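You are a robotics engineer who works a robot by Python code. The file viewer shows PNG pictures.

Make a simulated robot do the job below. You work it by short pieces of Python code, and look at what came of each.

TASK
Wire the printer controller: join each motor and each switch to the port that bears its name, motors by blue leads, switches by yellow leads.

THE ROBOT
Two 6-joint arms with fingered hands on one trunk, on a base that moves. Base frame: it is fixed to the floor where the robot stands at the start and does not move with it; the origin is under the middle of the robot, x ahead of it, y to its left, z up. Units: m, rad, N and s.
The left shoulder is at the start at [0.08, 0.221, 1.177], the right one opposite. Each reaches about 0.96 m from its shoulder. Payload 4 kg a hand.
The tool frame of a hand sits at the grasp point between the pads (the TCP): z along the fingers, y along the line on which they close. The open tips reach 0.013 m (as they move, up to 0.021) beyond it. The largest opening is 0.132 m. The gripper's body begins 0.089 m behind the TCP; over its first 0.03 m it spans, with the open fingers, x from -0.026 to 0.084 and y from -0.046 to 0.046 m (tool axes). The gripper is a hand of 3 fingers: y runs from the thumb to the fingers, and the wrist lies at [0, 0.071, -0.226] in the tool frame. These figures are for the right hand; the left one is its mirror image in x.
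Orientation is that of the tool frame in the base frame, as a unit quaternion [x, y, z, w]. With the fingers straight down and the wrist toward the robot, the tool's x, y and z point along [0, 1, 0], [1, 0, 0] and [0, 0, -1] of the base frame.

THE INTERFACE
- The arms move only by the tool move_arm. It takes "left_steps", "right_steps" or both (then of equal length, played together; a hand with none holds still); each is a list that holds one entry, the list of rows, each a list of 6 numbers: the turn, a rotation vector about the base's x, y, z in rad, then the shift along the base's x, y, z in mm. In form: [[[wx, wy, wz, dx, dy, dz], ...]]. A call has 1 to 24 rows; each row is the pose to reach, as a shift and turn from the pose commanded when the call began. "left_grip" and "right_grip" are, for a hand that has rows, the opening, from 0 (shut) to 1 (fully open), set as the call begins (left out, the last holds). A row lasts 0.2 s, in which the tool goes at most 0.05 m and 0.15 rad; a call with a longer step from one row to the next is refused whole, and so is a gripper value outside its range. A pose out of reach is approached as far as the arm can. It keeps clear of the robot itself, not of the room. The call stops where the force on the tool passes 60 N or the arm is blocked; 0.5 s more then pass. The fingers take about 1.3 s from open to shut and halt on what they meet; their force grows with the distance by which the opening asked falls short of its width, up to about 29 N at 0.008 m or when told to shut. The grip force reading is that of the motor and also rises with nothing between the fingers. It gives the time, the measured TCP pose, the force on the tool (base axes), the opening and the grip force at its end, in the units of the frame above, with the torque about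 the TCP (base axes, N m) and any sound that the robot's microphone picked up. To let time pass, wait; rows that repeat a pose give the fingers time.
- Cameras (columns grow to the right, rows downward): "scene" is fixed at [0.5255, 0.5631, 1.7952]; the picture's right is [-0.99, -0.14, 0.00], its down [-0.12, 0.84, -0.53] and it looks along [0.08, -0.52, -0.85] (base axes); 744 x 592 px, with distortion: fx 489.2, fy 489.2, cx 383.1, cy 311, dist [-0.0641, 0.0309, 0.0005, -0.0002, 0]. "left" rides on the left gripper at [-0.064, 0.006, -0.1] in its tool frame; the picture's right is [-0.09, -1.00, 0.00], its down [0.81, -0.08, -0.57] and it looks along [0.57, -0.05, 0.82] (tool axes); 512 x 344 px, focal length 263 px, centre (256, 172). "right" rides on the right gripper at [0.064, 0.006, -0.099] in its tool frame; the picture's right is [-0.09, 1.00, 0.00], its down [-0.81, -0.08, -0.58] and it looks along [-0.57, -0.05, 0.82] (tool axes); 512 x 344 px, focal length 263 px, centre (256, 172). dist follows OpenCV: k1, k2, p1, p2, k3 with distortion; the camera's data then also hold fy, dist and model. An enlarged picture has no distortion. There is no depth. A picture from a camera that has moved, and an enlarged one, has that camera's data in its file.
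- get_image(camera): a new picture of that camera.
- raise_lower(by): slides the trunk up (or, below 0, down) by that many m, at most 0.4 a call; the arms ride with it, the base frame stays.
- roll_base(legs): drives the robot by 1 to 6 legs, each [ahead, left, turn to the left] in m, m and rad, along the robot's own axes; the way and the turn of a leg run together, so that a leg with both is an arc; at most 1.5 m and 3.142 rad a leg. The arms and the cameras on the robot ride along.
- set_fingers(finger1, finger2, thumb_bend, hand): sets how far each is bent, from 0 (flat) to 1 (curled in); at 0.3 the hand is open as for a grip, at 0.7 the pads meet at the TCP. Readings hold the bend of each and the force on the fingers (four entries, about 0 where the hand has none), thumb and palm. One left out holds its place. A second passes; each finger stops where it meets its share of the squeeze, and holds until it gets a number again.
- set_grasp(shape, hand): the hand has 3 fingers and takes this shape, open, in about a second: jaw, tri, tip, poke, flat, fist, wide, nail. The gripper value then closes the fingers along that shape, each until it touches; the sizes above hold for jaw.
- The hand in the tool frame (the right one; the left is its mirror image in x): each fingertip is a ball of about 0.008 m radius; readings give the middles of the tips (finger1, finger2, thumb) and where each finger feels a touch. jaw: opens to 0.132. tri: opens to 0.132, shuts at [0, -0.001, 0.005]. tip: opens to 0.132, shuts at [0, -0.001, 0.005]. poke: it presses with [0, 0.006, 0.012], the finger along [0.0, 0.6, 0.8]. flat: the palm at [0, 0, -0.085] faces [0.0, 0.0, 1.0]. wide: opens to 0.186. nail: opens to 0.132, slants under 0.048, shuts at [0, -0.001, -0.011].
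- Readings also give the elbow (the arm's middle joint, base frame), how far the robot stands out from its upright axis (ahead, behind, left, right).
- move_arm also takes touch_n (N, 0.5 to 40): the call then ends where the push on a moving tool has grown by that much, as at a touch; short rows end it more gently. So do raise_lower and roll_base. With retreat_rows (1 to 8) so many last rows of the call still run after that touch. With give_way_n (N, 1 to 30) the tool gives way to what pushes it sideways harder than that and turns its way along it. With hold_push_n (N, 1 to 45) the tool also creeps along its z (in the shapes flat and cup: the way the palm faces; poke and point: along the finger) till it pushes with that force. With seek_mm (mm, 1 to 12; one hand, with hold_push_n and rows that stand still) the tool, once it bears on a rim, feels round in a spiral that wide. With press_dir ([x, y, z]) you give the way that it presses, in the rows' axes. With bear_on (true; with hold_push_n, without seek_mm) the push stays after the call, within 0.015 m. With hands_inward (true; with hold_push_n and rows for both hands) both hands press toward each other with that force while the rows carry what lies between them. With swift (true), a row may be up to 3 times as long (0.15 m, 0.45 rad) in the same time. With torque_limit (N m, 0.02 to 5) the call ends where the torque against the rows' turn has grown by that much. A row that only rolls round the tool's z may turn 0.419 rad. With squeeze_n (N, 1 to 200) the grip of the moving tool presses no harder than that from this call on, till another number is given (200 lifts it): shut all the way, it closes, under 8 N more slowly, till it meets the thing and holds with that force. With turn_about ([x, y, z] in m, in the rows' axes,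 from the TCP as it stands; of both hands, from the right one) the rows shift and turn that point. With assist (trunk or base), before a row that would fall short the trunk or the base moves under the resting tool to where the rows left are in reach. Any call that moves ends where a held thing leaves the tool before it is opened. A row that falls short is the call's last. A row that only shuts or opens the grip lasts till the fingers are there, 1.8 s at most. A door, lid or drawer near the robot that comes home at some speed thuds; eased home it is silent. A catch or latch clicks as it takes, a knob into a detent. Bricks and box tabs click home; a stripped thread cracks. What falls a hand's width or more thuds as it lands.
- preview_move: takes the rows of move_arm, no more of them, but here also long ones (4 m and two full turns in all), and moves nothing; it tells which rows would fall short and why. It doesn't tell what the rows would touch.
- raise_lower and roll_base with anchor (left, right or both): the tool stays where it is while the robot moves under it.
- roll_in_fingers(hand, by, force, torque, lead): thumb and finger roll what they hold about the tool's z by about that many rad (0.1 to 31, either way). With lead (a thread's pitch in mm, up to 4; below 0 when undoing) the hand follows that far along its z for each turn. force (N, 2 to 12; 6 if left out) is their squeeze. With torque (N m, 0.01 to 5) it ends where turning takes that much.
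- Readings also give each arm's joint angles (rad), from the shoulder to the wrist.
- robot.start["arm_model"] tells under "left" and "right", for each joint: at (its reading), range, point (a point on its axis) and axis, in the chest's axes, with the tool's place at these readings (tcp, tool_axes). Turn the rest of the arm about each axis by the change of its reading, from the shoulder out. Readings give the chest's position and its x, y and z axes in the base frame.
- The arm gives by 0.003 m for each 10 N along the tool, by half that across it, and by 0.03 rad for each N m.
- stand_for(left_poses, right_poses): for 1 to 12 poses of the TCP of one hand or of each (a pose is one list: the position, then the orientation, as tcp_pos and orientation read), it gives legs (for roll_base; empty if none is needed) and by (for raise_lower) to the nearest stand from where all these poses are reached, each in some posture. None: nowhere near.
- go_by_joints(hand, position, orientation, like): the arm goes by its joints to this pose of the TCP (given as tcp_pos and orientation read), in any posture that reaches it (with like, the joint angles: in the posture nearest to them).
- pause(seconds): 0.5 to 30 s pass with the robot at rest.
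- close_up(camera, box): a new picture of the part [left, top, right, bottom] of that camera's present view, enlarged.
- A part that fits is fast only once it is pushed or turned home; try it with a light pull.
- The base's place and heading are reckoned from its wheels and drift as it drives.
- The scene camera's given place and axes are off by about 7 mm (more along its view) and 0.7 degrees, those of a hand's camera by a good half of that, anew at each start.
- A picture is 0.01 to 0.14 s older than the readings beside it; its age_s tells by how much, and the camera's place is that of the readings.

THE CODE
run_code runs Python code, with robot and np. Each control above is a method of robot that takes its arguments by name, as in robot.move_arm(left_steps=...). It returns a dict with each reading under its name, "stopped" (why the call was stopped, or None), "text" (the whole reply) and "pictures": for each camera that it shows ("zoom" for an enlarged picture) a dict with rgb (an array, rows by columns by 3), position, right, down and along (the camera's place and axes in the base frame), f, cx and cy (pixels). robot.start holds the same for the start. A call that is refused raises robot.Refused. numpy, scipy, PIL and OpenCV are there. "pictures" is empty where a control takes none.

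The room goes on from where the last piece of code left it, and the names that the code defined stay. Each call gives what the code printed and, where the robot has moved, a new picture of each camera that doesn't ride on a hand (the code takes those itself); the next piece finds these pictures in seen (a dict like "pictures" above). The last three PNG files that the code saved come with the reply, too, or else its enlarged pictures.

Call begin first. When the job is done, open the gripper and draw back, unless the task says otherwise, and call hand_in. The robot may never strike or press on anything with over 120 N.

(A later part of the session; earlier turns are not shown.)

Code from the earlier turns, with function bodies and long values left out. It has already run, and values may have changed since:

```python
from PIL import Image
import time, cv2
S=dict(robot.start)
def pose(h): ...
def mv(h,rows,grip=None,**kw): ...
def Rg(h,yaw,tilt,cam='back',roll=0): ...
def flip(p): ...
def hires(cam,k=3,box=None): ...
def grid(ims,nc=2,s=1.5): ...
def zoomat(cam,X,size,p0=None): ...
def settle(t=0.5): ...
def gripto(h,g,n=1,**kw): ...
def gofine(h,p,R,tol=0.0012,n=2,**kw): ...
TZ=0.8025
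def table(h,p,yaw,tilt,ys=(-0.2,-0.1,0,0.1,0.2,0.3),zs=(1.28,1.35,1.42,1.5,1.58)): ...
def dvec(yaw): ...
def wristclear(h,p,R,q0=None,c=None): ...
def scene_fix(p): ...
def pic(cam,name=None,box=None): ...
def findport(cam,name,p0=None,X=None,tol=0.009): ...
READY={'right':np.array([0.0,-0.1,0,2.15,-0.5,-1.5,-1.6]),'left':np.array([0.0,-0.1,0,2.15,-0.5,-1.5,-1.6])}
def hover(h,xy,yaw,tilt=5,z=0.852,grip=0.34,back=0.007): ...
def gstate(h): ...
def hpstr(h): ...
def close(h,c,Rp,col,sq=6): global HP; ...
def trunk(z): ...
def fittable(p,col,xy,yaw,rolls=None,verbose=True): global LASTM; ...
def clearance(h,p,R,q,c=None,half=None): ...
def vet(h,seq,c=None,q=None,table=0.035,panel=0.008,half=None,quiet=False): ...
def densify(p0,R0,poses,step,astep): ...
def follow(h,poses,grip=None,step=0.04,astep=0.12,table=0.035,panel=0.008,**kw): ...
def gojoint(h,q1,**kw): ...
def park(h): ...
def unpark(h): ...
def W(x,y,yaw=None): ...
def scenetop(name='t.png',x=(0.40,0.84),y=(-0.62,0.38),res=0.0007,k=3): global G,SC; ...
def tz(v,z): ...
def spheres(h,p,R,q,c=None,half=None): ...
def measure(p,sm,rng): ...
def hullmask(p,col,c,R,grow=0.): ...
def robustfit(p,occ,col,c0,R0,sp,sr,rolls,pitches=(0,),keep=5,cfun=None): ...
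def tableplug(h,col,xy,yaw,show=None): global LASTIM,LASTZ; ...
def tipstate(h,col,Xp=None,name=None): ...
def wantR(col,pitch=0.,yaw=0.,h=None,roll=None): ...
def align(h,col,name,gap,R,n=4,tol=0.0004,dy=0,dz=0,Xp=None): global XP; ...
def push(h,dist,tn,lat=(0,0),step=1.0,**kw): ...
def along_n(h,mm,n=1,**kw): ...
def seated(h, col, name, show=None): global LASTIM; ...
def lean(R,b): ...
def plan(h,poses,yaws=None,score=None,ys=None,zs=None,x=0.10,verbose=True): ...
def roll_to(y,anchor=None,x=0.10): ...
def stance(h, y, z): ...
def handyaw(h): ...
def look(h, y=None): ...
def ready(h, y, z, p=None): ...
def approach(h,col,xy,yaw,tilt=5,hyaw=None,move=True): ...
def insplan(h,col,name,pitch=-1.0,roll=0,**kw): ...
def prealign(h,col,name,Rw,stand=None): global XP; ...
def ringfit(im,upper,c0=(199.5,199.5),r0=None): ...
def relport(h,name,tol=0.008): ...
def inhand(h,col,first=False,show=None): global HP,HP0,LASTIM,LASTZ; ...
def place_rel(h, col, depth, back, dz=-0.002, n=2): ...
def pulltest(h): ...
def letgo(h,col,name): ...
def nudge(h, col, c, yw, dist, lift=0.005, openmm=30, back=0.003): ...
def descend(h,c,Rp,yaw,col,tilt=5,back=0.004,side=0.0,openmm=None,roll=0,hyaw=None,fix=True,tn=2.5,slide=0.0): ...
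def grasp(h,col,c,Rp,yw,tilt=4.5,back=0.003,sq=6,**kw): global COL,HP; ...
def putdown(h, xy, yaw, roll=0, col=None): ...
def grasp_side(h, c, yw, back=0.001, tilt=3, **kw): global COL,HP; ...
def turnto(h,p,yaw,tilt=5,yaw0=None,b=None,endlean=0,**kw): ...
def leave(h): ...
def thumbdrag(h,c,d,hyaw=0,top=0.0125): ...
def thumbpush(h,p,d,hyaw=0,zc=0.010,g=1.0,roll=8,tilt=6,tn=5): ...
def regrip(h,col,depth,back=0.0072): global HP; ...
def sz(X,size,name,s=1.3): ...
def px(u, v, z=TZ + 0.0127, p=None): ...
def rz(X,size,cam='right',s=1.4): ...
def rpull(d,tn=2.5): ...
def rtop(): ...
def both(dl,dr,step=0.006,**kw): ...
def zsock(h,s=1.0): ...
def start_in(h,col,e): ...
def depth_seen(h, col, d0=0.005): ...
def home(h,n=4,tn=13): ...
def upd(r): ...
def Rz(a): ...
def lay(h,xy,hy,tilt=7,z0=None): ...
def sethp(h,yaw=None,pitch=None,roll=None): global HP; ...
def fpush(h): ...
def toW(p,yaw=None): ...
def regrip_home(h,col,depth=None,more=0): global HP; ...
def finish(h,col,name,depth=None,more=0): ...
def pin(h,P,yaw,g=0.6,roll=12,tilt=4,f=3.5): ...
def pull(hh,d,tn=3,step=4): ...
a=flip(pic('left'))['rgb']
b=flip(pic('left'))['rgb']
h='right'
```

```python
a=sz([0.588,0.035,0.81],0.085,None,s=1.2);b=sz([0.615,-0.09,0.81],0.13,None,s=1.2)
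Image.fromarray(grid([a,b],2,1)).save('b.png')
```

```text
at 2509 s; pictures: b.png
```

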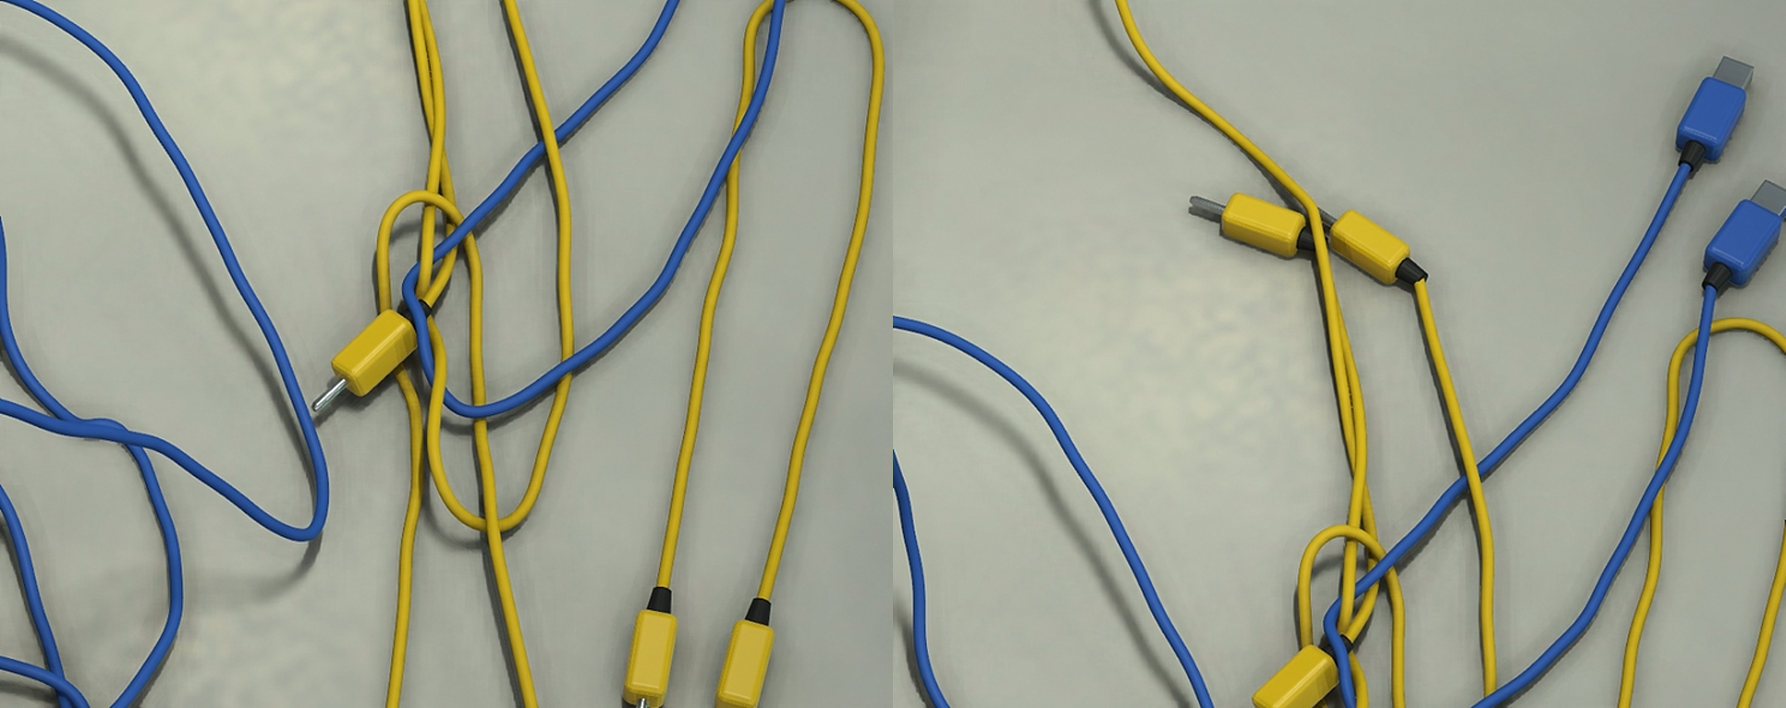

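```python
YS=(-0.21,-0.1,0,0.1,0.2,0.3)
for yy in (55,30,10): table('left',np.array([0.612,0.035,0.82]),yy,5,ys=YS,zs=(1.42,1.46,1.5,1.54,1.58))
table('left',np.array([0.612,0.035,0.82]),-125,5,ys=YS,zs=(1.42,1.5,1.58))
table('left',np.array([0.56,0.22,0.83]),70,5,ys=YS,zs=(1.5,1.54,1.58))
table('right',np.array([0.65,-0.18,0.835]),-180,5,ys=YS,zs=(1.42,1.46,1.5,1.54,1.58))
table('right',np.array([0.65,-0.18,0.835]),-220,5,ys=YS,zs=(1.42,1.46,1.5,1.54,1.58))
```

```text
left [0.612 0.035 0.82 ] 55 5   y: (-0.21, -0.1, 0, 0.1, 0.2, 0.3)
1.42    -     -     -     -     -     - 
1.46    -     -     -     -     -     - 
1.5  0.10  0.06  0.13    -     -     - 
1.54  0.25  0.24    -     -     -     - 
1.58 -0.09    -     -     -     -     - 
left [0.612 0.035 0.82 ] 30 5   y: (-0.21, -0.1, 0, 0.1, 0.2, 0.3)
1.42  0.06    -     -     -     -     - 
1.46  0.15  0.05  0.03  0.15    -     - 
1.5  0.26  0.17  0.17    -     -     - 
1.54  0.38  0.31  0.04    -     -     - 
1.58  0.35  0.04    -     -     -     - 
left [0.612 0.035 0.82 ] 10 5   y: (-0.21, -0.1, 0, 0.1, 0.2, 0.3)
1.42  0.25  0.12  0.04  0.05    -     - 
1.46  0.35  0.21  0.15  0.19    -     - 
1.5  0.44  0.32  0.27 -0.04    -     - 
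1.54  0.55  0.44  0.34    -     -     - 
1.58  0.52  0.35    -     -     -     - 
left [0.612 0.035 0.82 ] -125 5   y: (-0.21, -0.1, 0, 0.1, 0.2, 0.3)
1.42    -     -     -     -     -   0.18
1.5    -     -     -     -     -     - 
1.58    -     -     -     -     -     - 
left [0.56 0.22 0.83] 70 5   y: (-0.21, -0.1, 0, 0.1, 0.2, 0.3)
1.5  0.13    -     -     -     -   0.14
1.54  0.26  0.13  0.06  0.05  0.14    - 
1.58  0.29  0.28  0.22  0.24    -     - 
right [ 0.65  -0.18   0.835] -180 5   y: (-0.21, -0.1, 0, 0.1, 0.2, 0.3)
1.42  0.58  0.41  0.28  0.17  0.11  0.14
1.46  0.68  0.51  0.37  0.27  0.22  0.16
1.5  0.54  0.61  0.48  0.38  0.36    - 
1.54  0.23  0.48  0.51  0.39    -     - 
1.58    -  -0.02  0.10    -     -     - 
right [ 0.65  -0.18   0.835] -220 5   y: (-0.21, -0.1, 0, 0.1, 0.2, 0.3)
1.42  0.40  0.60  0.68  0.56  0.47  0.43
1.46  0.45  0.67  0.77  0.65  0.56  0.54
1.5  0.53  0.75  0.87  0.75  0.66  0.34
1.54  0.57  0.74  0.78  0.70  0.49    - 
1.58  0.29  0.52  0.55  0.45  0.03    -
at 2509 s; pictures: none, as the robot has not moved
```

```python
follow('right',[([0.52,-0.25,1.06],Rg('right',-220,5))])
roll_to(-0.1);h='left';unpark(h);trunk(1.535)
follow(h,[([0.60,0.03,0.99],Rg(h,0,25))],grip=1.0);look(h)
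follow(h,[(np.r_[W(0.585,0.06),0.885],Rg(h,10,6))],grip=0.7,table=0.02);settle()
p0=pic(h);a=flip(hires('left',2))['rgb'];Image.fromarray(a).save('a.png');print(S['left_joint angles'])
```

```text
loc 3 ports; d [-0.0002 -0.0006 -0.0038  0.0002 -0.0003  0.0004  0.0006] med res mm 0.008
[-0.349, 0.103, 0.0, 1.407, -0.653, -1.772, -1.063]
at 2522 s; pictures: scene, a.png
```

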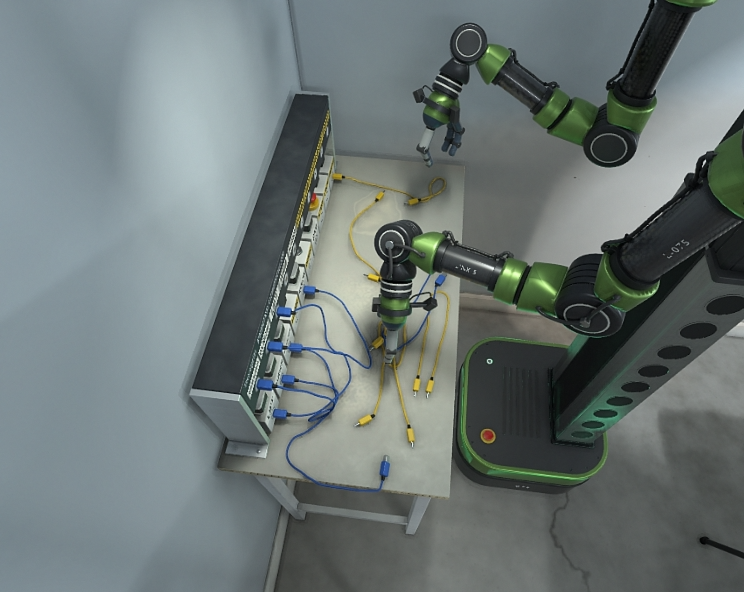

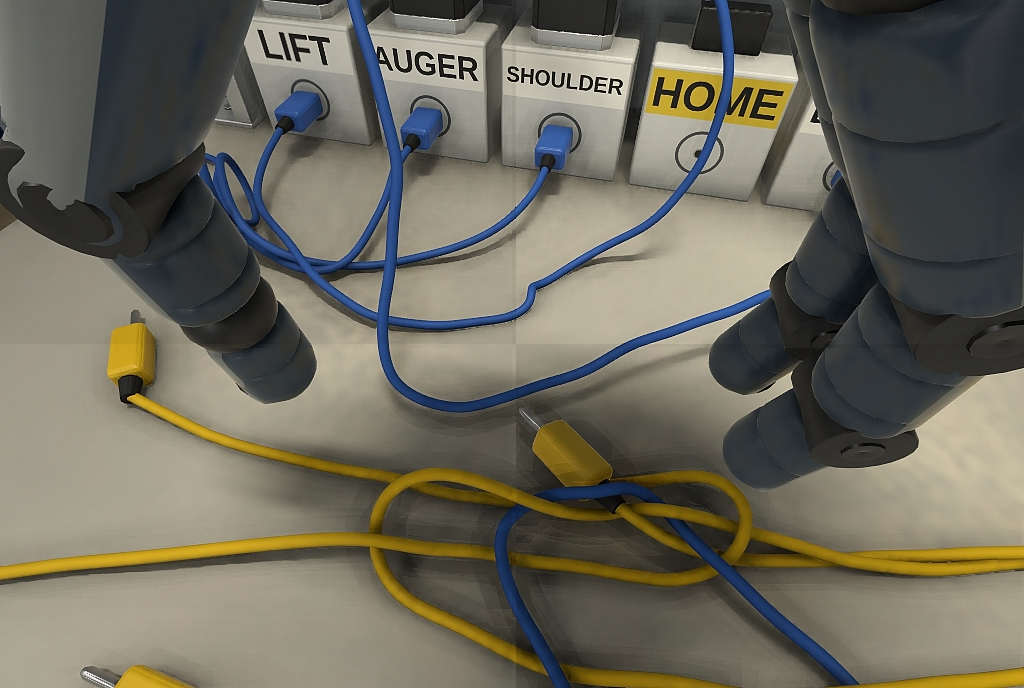

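```python
for z in (0.805,0.815,0.825,0.835):
    print(z,[px(u/2,v/2,z).round(3) for u,v in ((390,370),(455,407),(560,382),(700,320))])
print('C2 top',px(570/2,450/2,TZ+.016),'pin',px(523/2,412/2,TZ+.008),'boot',px(615/2,505/2,TZ+.009))
print('W bend',W(0.615,0.10),W(0.622,0.06))
```

```text
0.805 [array([0.637, 0.119, 0.805]), array([0.628, 0.087, 0.805]), array([0.651, 0.05 , 0.805]), array([ 0.702, -0.004,  0.805])]
0.815 [array([0.631, 0.114, 0.815]), array([0.621, 0.084, 0.815]), array([0.643, 0.049, 0.815]), array([ 0.692, -0.001,  0.815])]
0.825 [array([0.624, 0.109, 0.825]), array([0.615, 0.081, 0.825]), array([0.636, 0.048, 0.825]), array([0.681, 0.001, 0.825])]
0.835 [array([0.617, 0.104, 0.835]), array([0.609, 0.078, 0.835]), array([0.628, 0.048, 0.835]), array([0.671, 0.003, 0.835])]
C2 top [0.6136 0.0397 0.8185] pin [0.6291 0.06   0.8105] boot [0.6017 0.0215 0.8115]
W bend [0.622  0.0962] [0.6291 0.0562]
at 2522 s; pictures: none, as the robot has not moved
```

```python
def sweep(h,pts,hyaw=0,g=0.7,roll=12,tilt=6,tn=4,up=0.04):
    # move the thumb tip along pts (x,y,height over the table)
    s=1 if h=='right' else -1
    gripto(h,g);settle();R=Rg(h,hyaw,tilt,roll=s*roll);th=R@np.array(S[h+'_fingertips'][2])
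    P=[np.array([x,y,TZ+z])-th for x,y,z in pts]
    follow(h,[(P[0]+[0,0,0.035],R)],table=0.015,panel=0.003);gofine(h,P[0]+[0,0,0.014],R,step=0.01,tol=0.0008)
    vet(h,[(p,R) for p in P],table=-1,panel=0.002)
    for p in P:
        d=(p-pose(h)[0])*1000;n=min(24,int(np.linalg.norm(d)/2.5)+1)
        r=mv(h,[[0,0,0]+list(d*k/n) for k in range(1,n+1)],touch_n=tn);settle()
        print('thumb',((pose(h)[0]+th-[0,0,TZ])*1000).round(1),S[h+'_mean force'],'STOP' if r['stopped'] else '')
        if r['stopped']: mv(h,[[0,0,0,0,0,1.0]])
    if up: mv(h,[[0,0,0,0,0,up*1000*k/8] for k in range(1,9)]);settle()
sweep(h,[(0.610,0.094,0.017),(0.625,0.094,0.0135),(0.715,0.115,0.014),(0.68,0.105,0.015)],hyaw=0,g=0.7)
follow(h,[(np.r_[W(0.585,0.06),0.885],Rg(h,10,6))],table=0.02);settle()
p0=pic(h);a=flip(hires('left',2))['rgb'];Image.fromarray(a).save('a.png')
```

```text
thumb [609.8  94.2  15.1] [0.26, 0.28, 0.39] 
thumb [625.   95.1  12.7] [-0.06, 0.0, -0.25] 
thumb [715.4 114.6  14.6] [0.07, 0.17, 0.02] 
thumb [680.3 106.4  15.4] [0.03, -0.03, -0.02]
at 2547 s; pictures: scene, a.png
```

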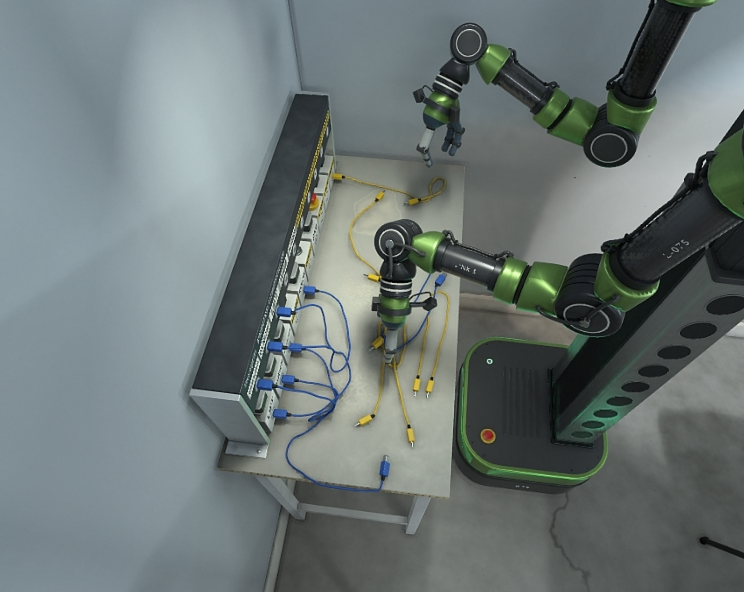

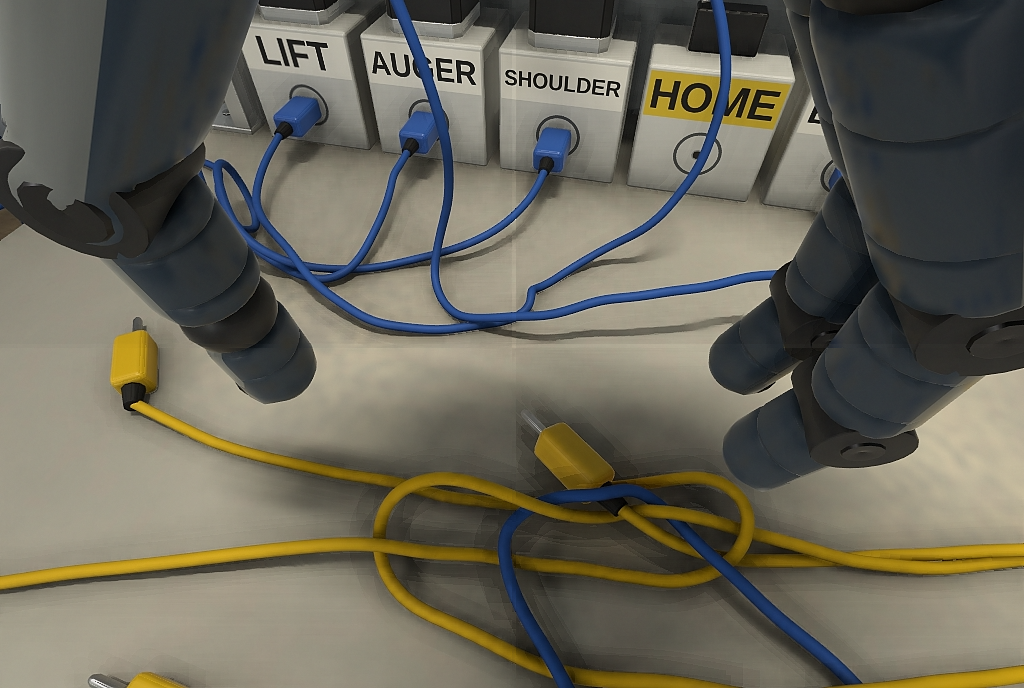

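```python
sweep(h,[(0.6135,0.070,0.0115),(0.621,0.056,0.011),(0.630,0.039,0.011),(0.629,0.046,0.012)],hyaw=0,g=0.7)
gripto(h,0.36)
follow(h,[([0.618,0.03,0.857],Rg(h,15,5))],table=0.02);settle()
c,Rp,ywp=tableplug(h,'y',np.array([0.62,0.028]),15)
a=flip(pic(h))['rgb'];Image.fromarray(grid([cv2.resize(a,None,fx=1.5,fy=1.5),LASTIM],2,1)).save('a.png')
```

```text
thumb [614.5  68.8  10.4] [-0.04, 0.23, -0.35] 
thumb [620.4  56.1  12.1] [-0.21, 0.44, -0.19] 
thumb [630.4  40.5  11. ] [0.45, 0.76, 0.12] 
thumb [627.5  46.5  10.8] [0.1, 0.19, 0.16] 
table fit q 0.51 out 0.008 [0.6158 0.0327 0.8126] yaw,pitch(down),roll [47.   3.9 44.5]
at 2567 s; pictures: scene, a.png
```

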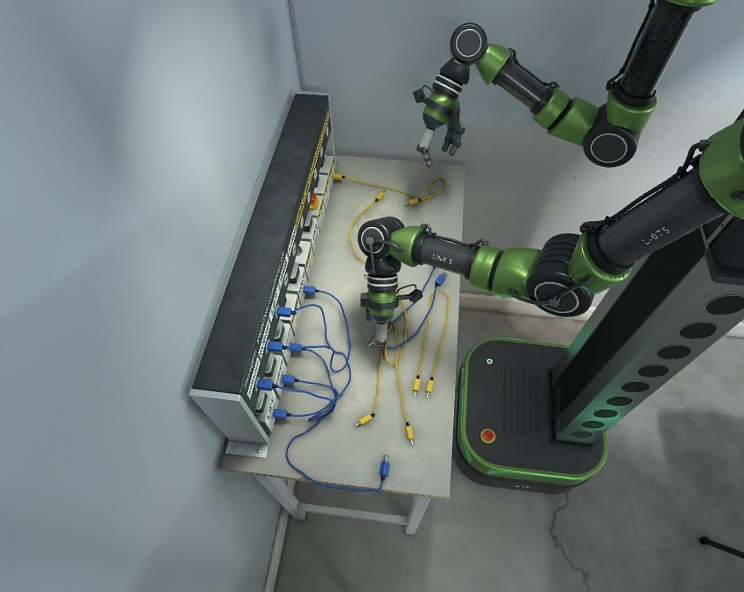

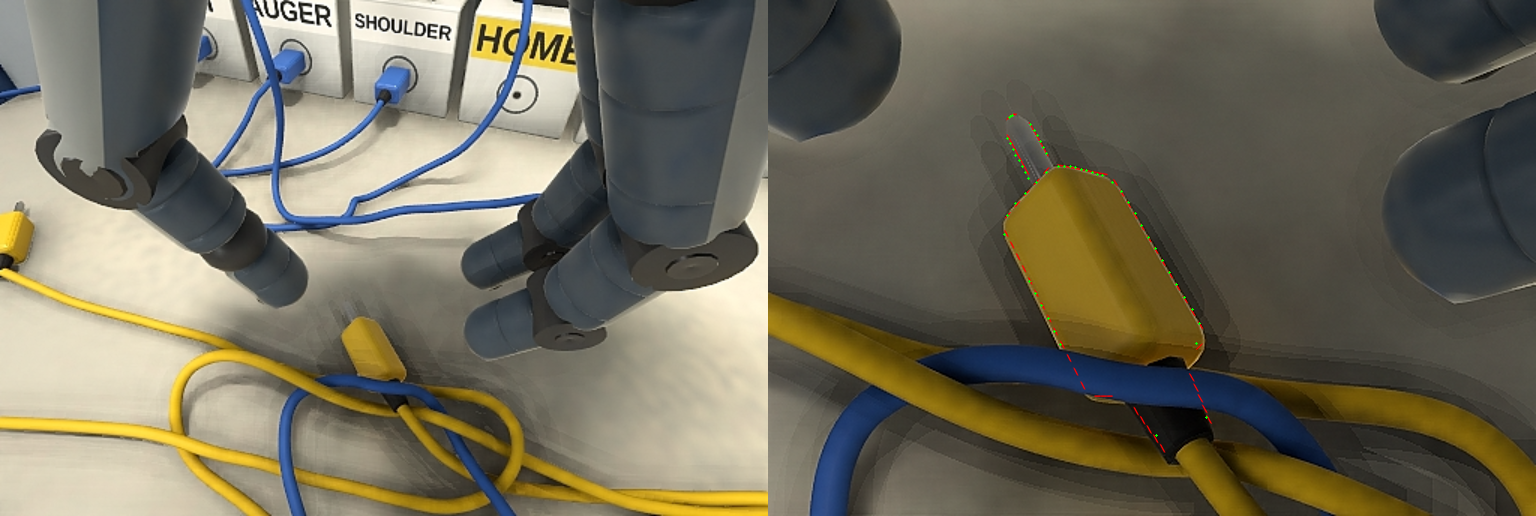

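```python
COL='y';yw=46
R=Rg(h,yw,4);tgt=c+0.006*dvec(yw)+0.002*R[:,1];tgt[2]=TZ+0.0155
gripto(h,24/132)
follow(h,[(tgt+[0,0,0.03],R)],table=0.015);gofine(h,tgt+[0,0,0.017],R,step=0.008,tol=0.0007)
e=(tgt-pose(h)[0])*1000
r=mv(h,[[0,0,0,e[0]*min(1,k/2),e[1]*min(1,k/2),e[2]*k/14] for k in range(1,15)],touch_n=2.5);settle()
print((pose(h)[0]-tgt)*1000,r['stopped'],S['left_mean force'],S['left_finger forces'],S['left_joint angles'])
Image.fromarray(cv2.resize(flip(zoomat(h,c,0.07))['rgb'],None,fx=1.8,fy=1.8)).save('a.png')
```

```text
[1.3869 0.1901 1.4   ] None [-0.37, 0.43, 0.2] [0.1, 0.0, 0.1, 0.0, 0.1, 0.0] [-0.312, 0.443, 0.0, 0.724, -0.353, -1.777, -0.398]
at 2576 s; pictures: scene, a.png
```

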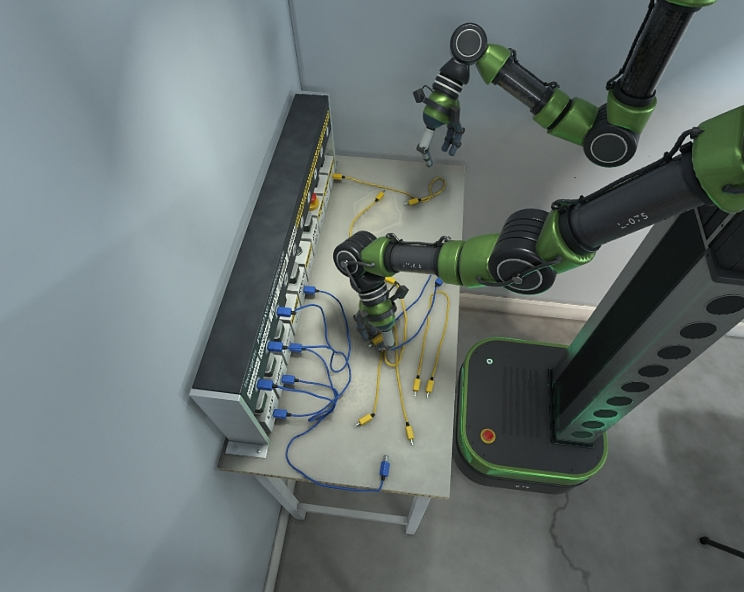

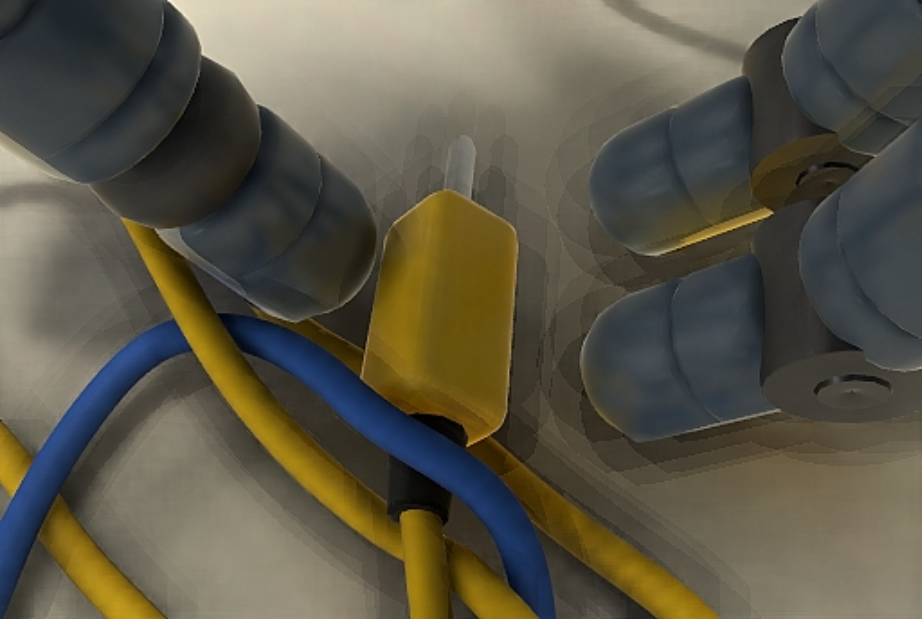

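```python
d=-3*dvec(46)+0.8*R[:,1];r=mv(h,[[0,0,0,d[0]*k/3,d[1]*k/3,-2.2*k/3] for k in range(1,4)],touch_n=2.5);settle();print(pose(h)[0][2]-TZ,S['left_mean force'])
gripto(h,0.0,squeeze_n=8);settle();gstate(h)
Image.fromarray(cv2.resize(flip(zoomat(h,c,0.07))['rgb'],None,fx=1.8,fy=1.8)).save('a.png')
# right hand: look at B1
h='right';gripto(h,0.6)
xy=W(0.645,-0.137)
follow(h,[([0.60,-0.23,0.95],Rg(h,-200,5)),(np.r_[xy+[0,-0.045],0.885],Rg(h,-190,5))],table=0.02);settle()
p0=pic(h);Image.fromarray(flip(hires(h,2))['rgb']).save('b.png')
```

```text
0.015499999999999958 [0.18, -0.06, 0.51]
t 2580.3 w 0.0089 ff [3.4, 2.0, 0.0, 0.0, 5.2, 0.0] tips [[-0.0118, 0.0117, 0.0052], [0.0119, 0.0108, 0.005], [-0.0003, -0.0144, 0.0037]] touch [[-0.0099, 0.0061, 0.004], [0.0082, 0.0076, 0.0046], [-0.0009, -0.0072, 0.0046]]
at 2585 s; pictures: scene, a.png, b.png
```

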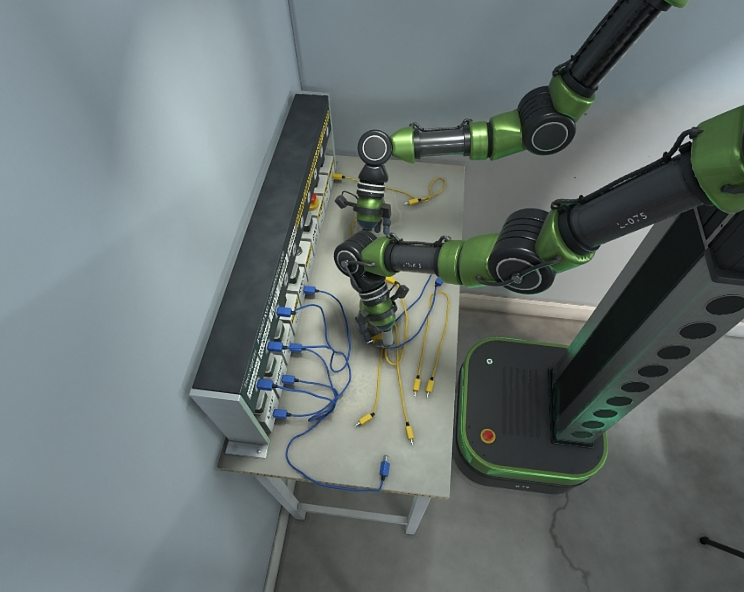

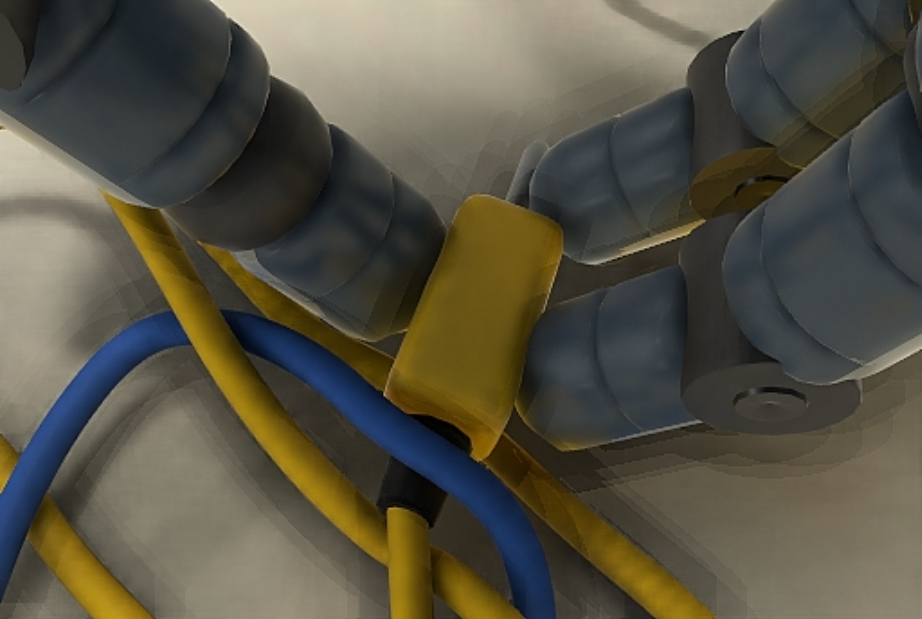

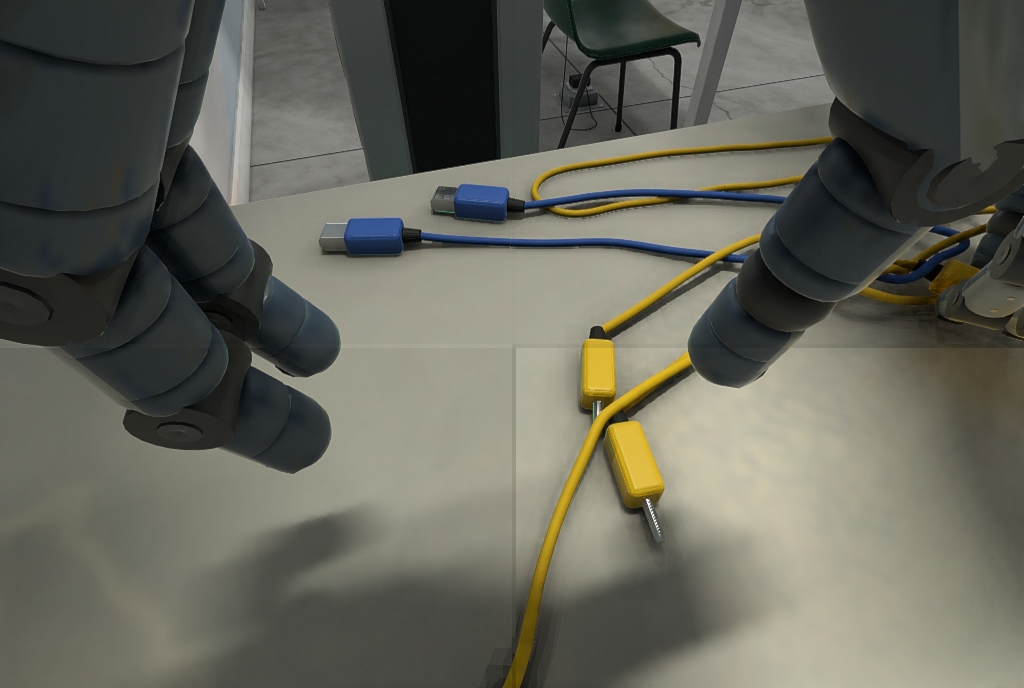

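```python
P=px(637/2,460/2,TZ+.013);print(P)
def pin(h,P,yaw,g=0.6,roll=12,tilt=4,f=3.5,top=0.028):
    s=1 if h=='right' else -1
    gripto(h,g,squeeze_n=6);settle();R=Rg(h,yaw,tilt,roll=s*roll);th=R@np.array(S[h+'_fingertips'][2])
    follow(h,[(tz(P,top+0.017)-th,R)],table=0.01);gofine(h,tz(P,top)-th,R,step=0.008,tol=0.0006)
    a=flip(pic(h))['rgb'];e=(tz(P,top)-th-pose(h)[0])*1000
    r=mv(h,[[0,0,0,e[0],e[1],-.9*k] for k in range(1,23)],touch_n=3);settle()
    for i in range(5):
        if S[h+'_mean force'][2]>f-0.7:break
        mv(h,[[0,0,0,0,0,-0.7]]);settle()
    print('thumb',(pose(h)[0]+th-np.r_[P[:2],TZ])*1000,S[h+'_mean force'])
    return a,flip(pic(h))['rgb']
a,b=pin('right',P,-185,top=0.032)
h='left';gripto(h,0.0,squeeze_n=10);settle();gstate(h)
mv(h,[[0,0,0,0,0,2],[0,0,0,0,0,4]])
pull(h,[0.012,0.04,0.002],tn=2.5,step=3)
Image.fromarray(grid([b,flip(pic('right'))['rgb'],flip(pic('left'))['rgb']],3,1.2)).save('a.png')
```

```text
[ 0.6545 -0.1432  0.8155]
thumb [ 0.0768  2.3996 22.2179] [-0.47, 0.2, 3.72]
t 2596.8 w 0.0087 ff [5.4, 3.4, 0.0, 0.0, 8.3, 0.1] tips [[-0.0115, 0.01, 0.0057], [0.0119, 0.0108, 0.005], [0.0003, -0.0132, 0.004]] touch [[-0.01, 0.0044, 0.0045], [0.0091, 0.0064, 0.0045], [-0.0011, -0.0069, 0.0048]]
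ok [0.6328 0.0733 0.8243] L [-0.37, -0.52, -0.28] R [-0.25, 0.22, 3.3] [6.6, 3.3, 0.1, 0.0, 8.2, 0.0]
at 2601 s; pictures: scene, a.png
```

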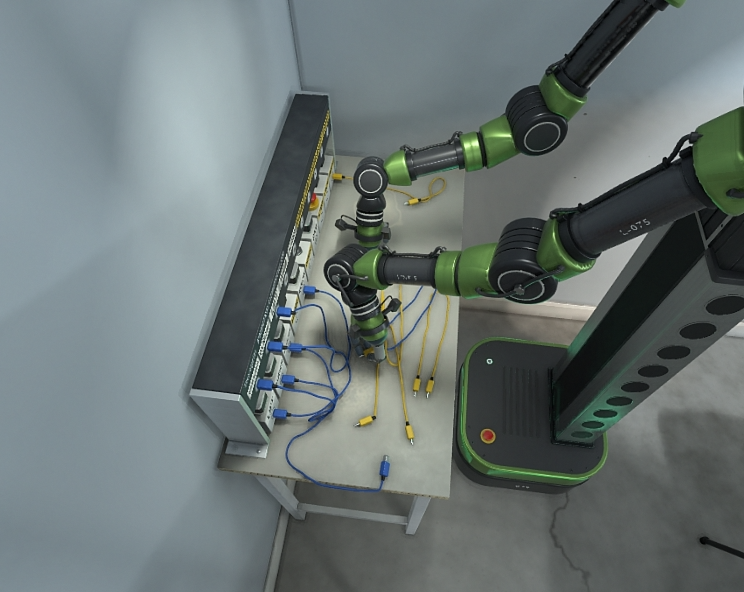

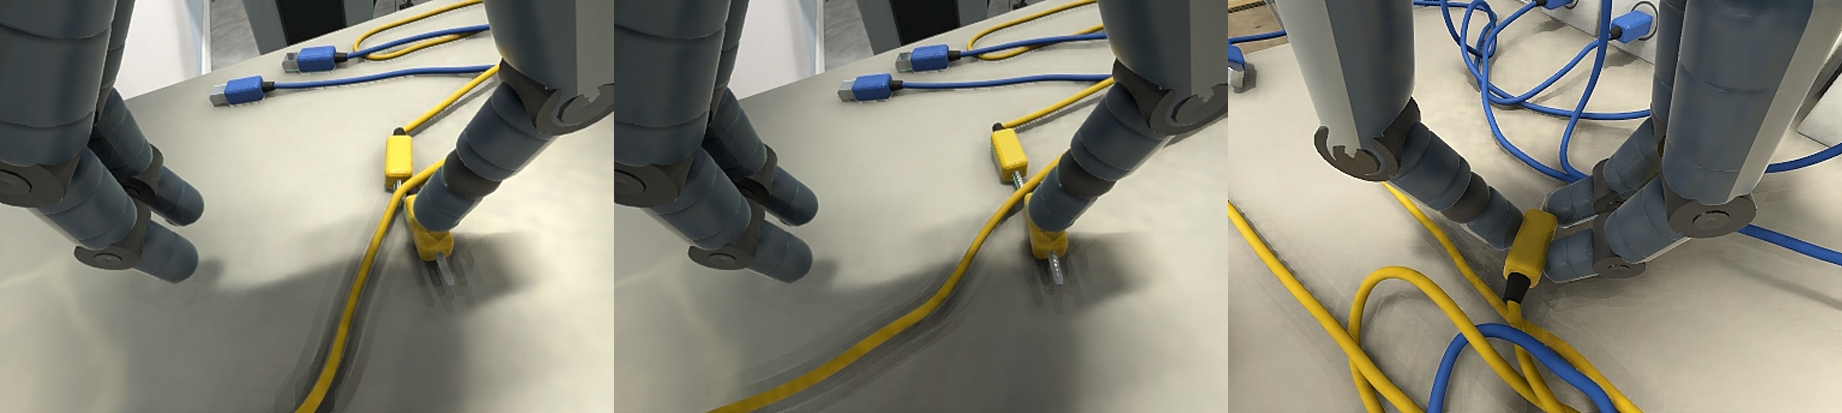

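```python
h='left'
follow(h,[([0.625,0.105,0.828],Rg(h,62,4)),([0.612,0.15,0.830],Rg(h,72,4))],table=0.005,step=0.005,astep=0.05,touch_n=2.5);settle()
print(S['left_mean force'],S['left_finger forces'],S['left_joint angles'])
a=flip(pic('left'))['rgb'];Image.fromarray(cv2.resize(a,None,fx=1.6,fy=1.6)).save('a.png');sz([0.60,0.04,0.82],0.25,'b.png',s=1.3);
```

```text
[0.05, -0.88, -0.19] [6.4, 3.4, 0.0, 0.1, 8.2, 0.1] [-0.028, 0.379, 0.0, 0.86, -0.257, -1.892, -0.272]
at 2606 s; pictures: scene, a.png, b.png
```

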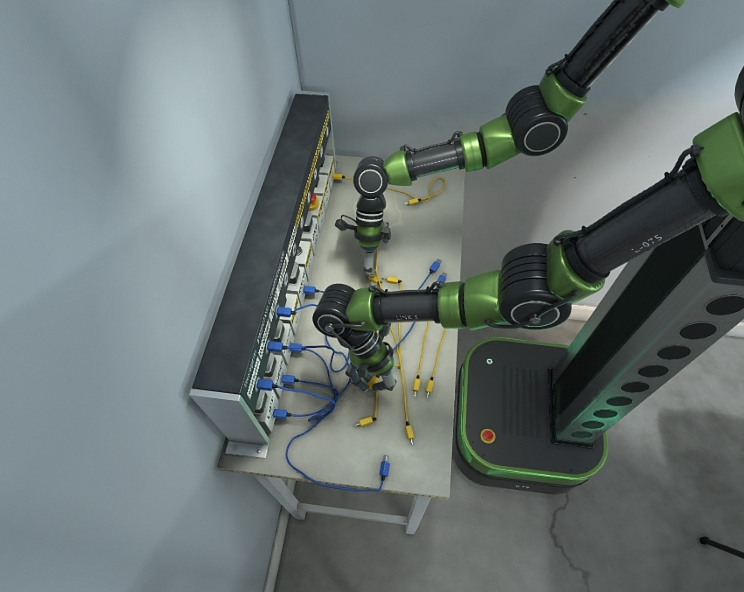

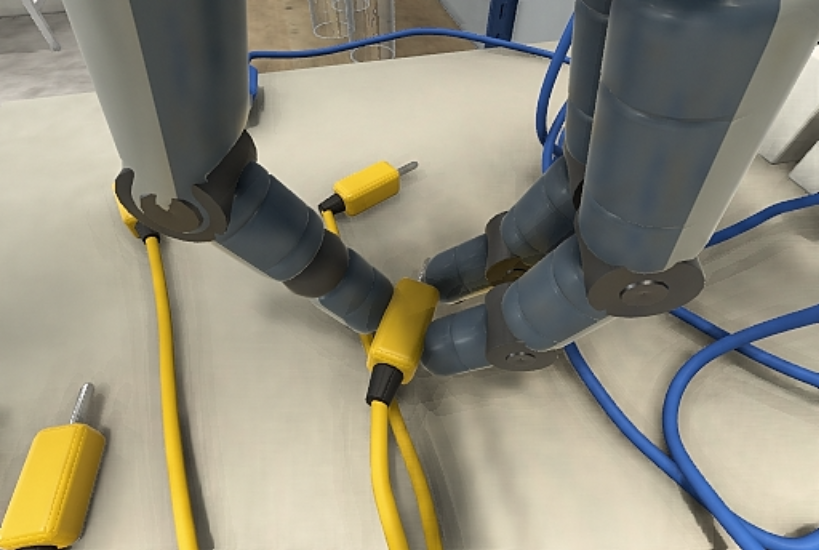

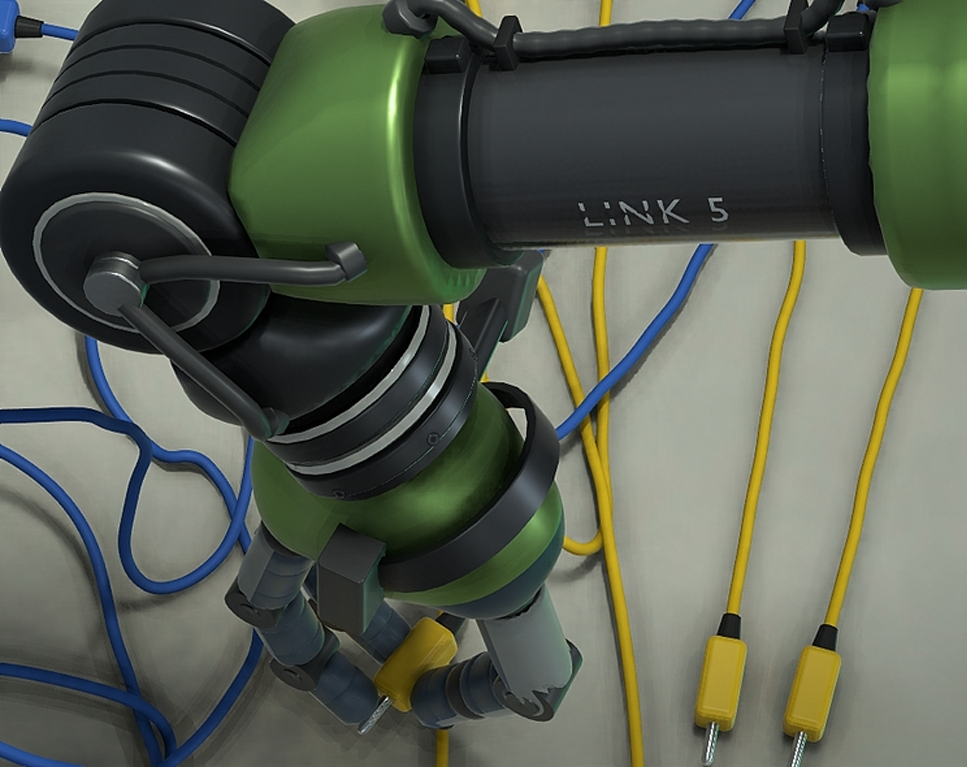

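```python
follow(h,[([0.585,0.195,0.832],lean(Rg(h,80,4),3)),([0.567,0.232,0.830],lean(Rg(h,88,4),4))],table=0.005,step=0.005,astep=0.05,touch_n=2.5);settle()
print(S['left_mean force'],S['left_finger forces'],S['left_joint angles'])
mv(h,[[0,0,0,0,-2,0]]);r=mv(h,[[0,0,0,0,0,-1.*k] for k in range(1,19)],touch_n=2.5);mv(h,[[0,0,0,0,0,0.7]]);settle();print(pose(h)[0][2]-TZ)
gripto(h,19/132,squeeze_n=6);settle();gripto(h,26/132)
mv(h,[[0,0,0,0,0,4*k] for k in range(1,9)]);gripto(h,0.36)
mv('right',[[0,0,0,0,0,4*k] for k in range(1,12)])
follow('right',[([0.58,-0.28,0.98],Rg('right',-200,5))],grip=0.36)
trunk(1.58)
turnto(h,[0.56,0.30,0.98],0,22)
scenetop('t.png',x=(0.40,0.84),y=(-0.58,0.38),res=0.0006,k=3)
sz([0.61,0.0,0.81],0.22,'b.png',s=1.5);
```

```text
[-0.12, -0.58, -0.11] [6.1, 3.9, 0.1, 0.1, 8.7, 0.0] [0.197, 0.222, 0.0, 1.108, -0.213, -1.925, -0.225]
0.013499999999999956
at 2631 s; pictures: scene, t.png, b.png
```

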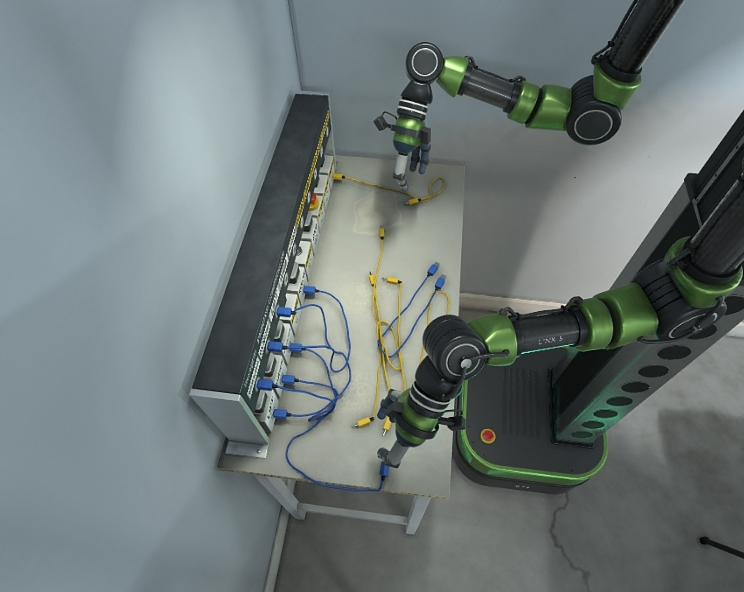

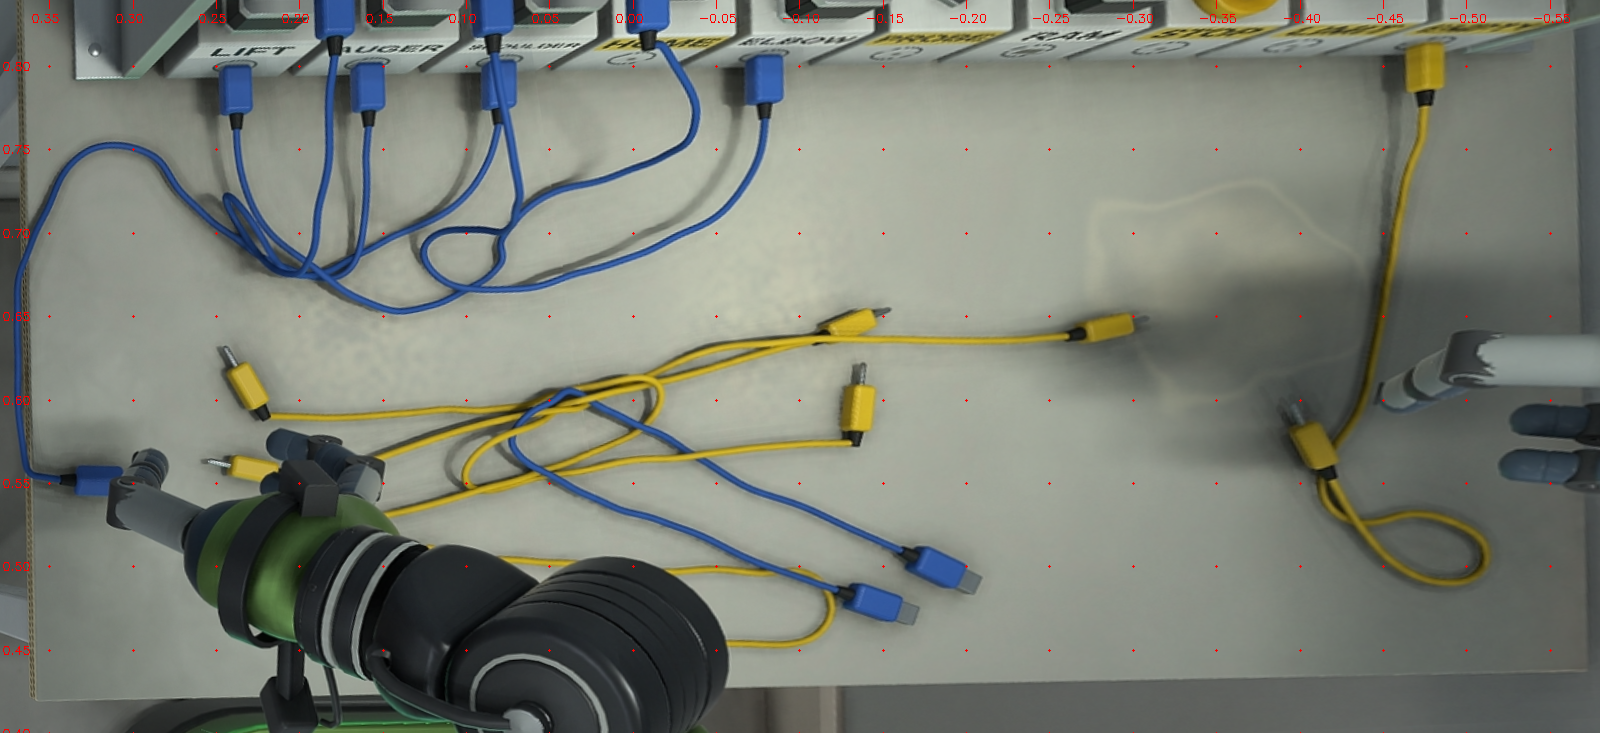

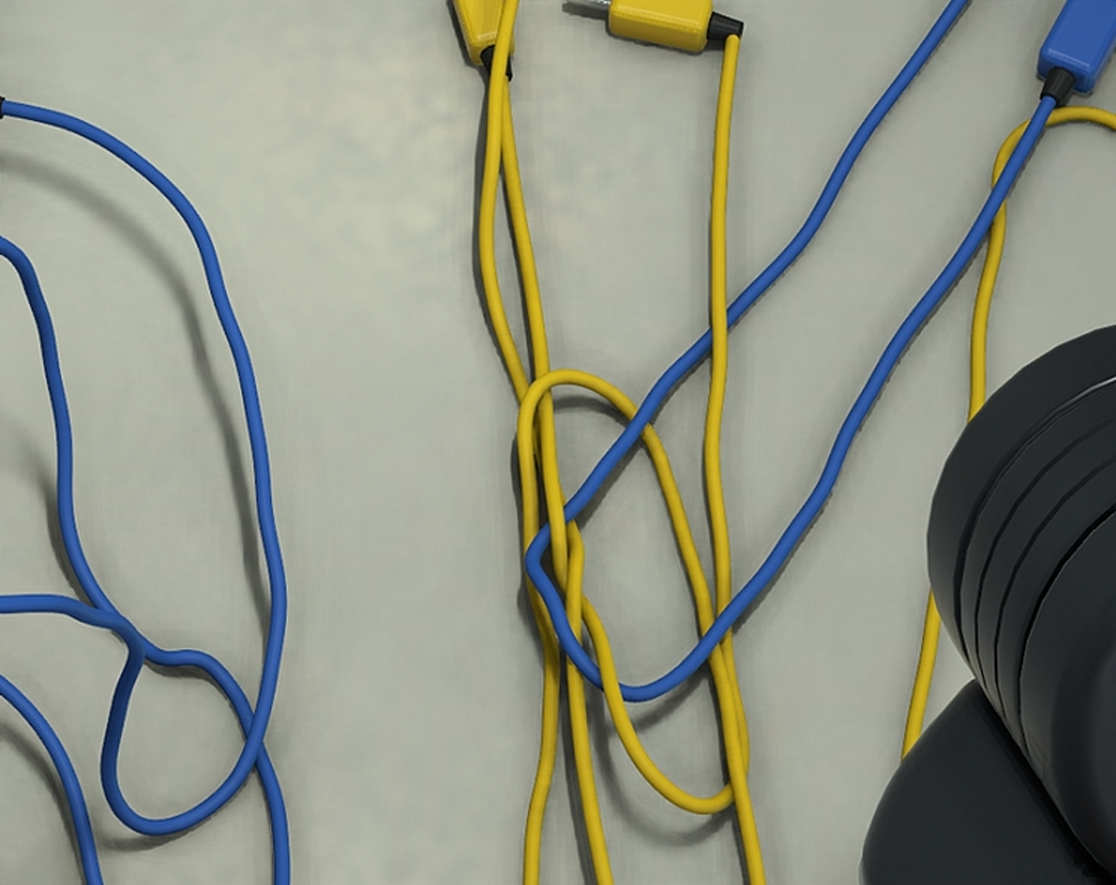

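```python
h='right'
follow(h,[([0.52,-0.28,0.95],lean(Rg(h,-200,5),10))])
turnto(h,[0.52,-0.28,0.93],-120,5,yaw0=-200,endlean=20)
turnto(h,[0.56,-0.28,0.98],0,22,yaw0=-120);park(h)
h='left'
xy,yw=W(0.61,0.233,25)
follow(h,[(np.r_[xy,0.93],Rg(h,yw,8))]);stance(h,-0.1,1.52)
follow(h,[(np.r_[xy,0.855]-0.003*dvec(yw),Rg(h,yw,5))],table=0.02);settle()
c,Rp,ywp=tableplug(h,'y',xy,yw)
a=flip(pic(h))['rgb'];Image.fromarray(grid([cv2.resize(a,None,fx=1.5,fy=1.5),LASTIM],2,1)).save('a.png')
```

```text
table fit q 0.66 out 0.001 [0.6144 0.2269 0.8088] yaw,pitch(down),roll [30.4 -0.7  8.4]
at 2653 s; pictures: scene, a.png
```

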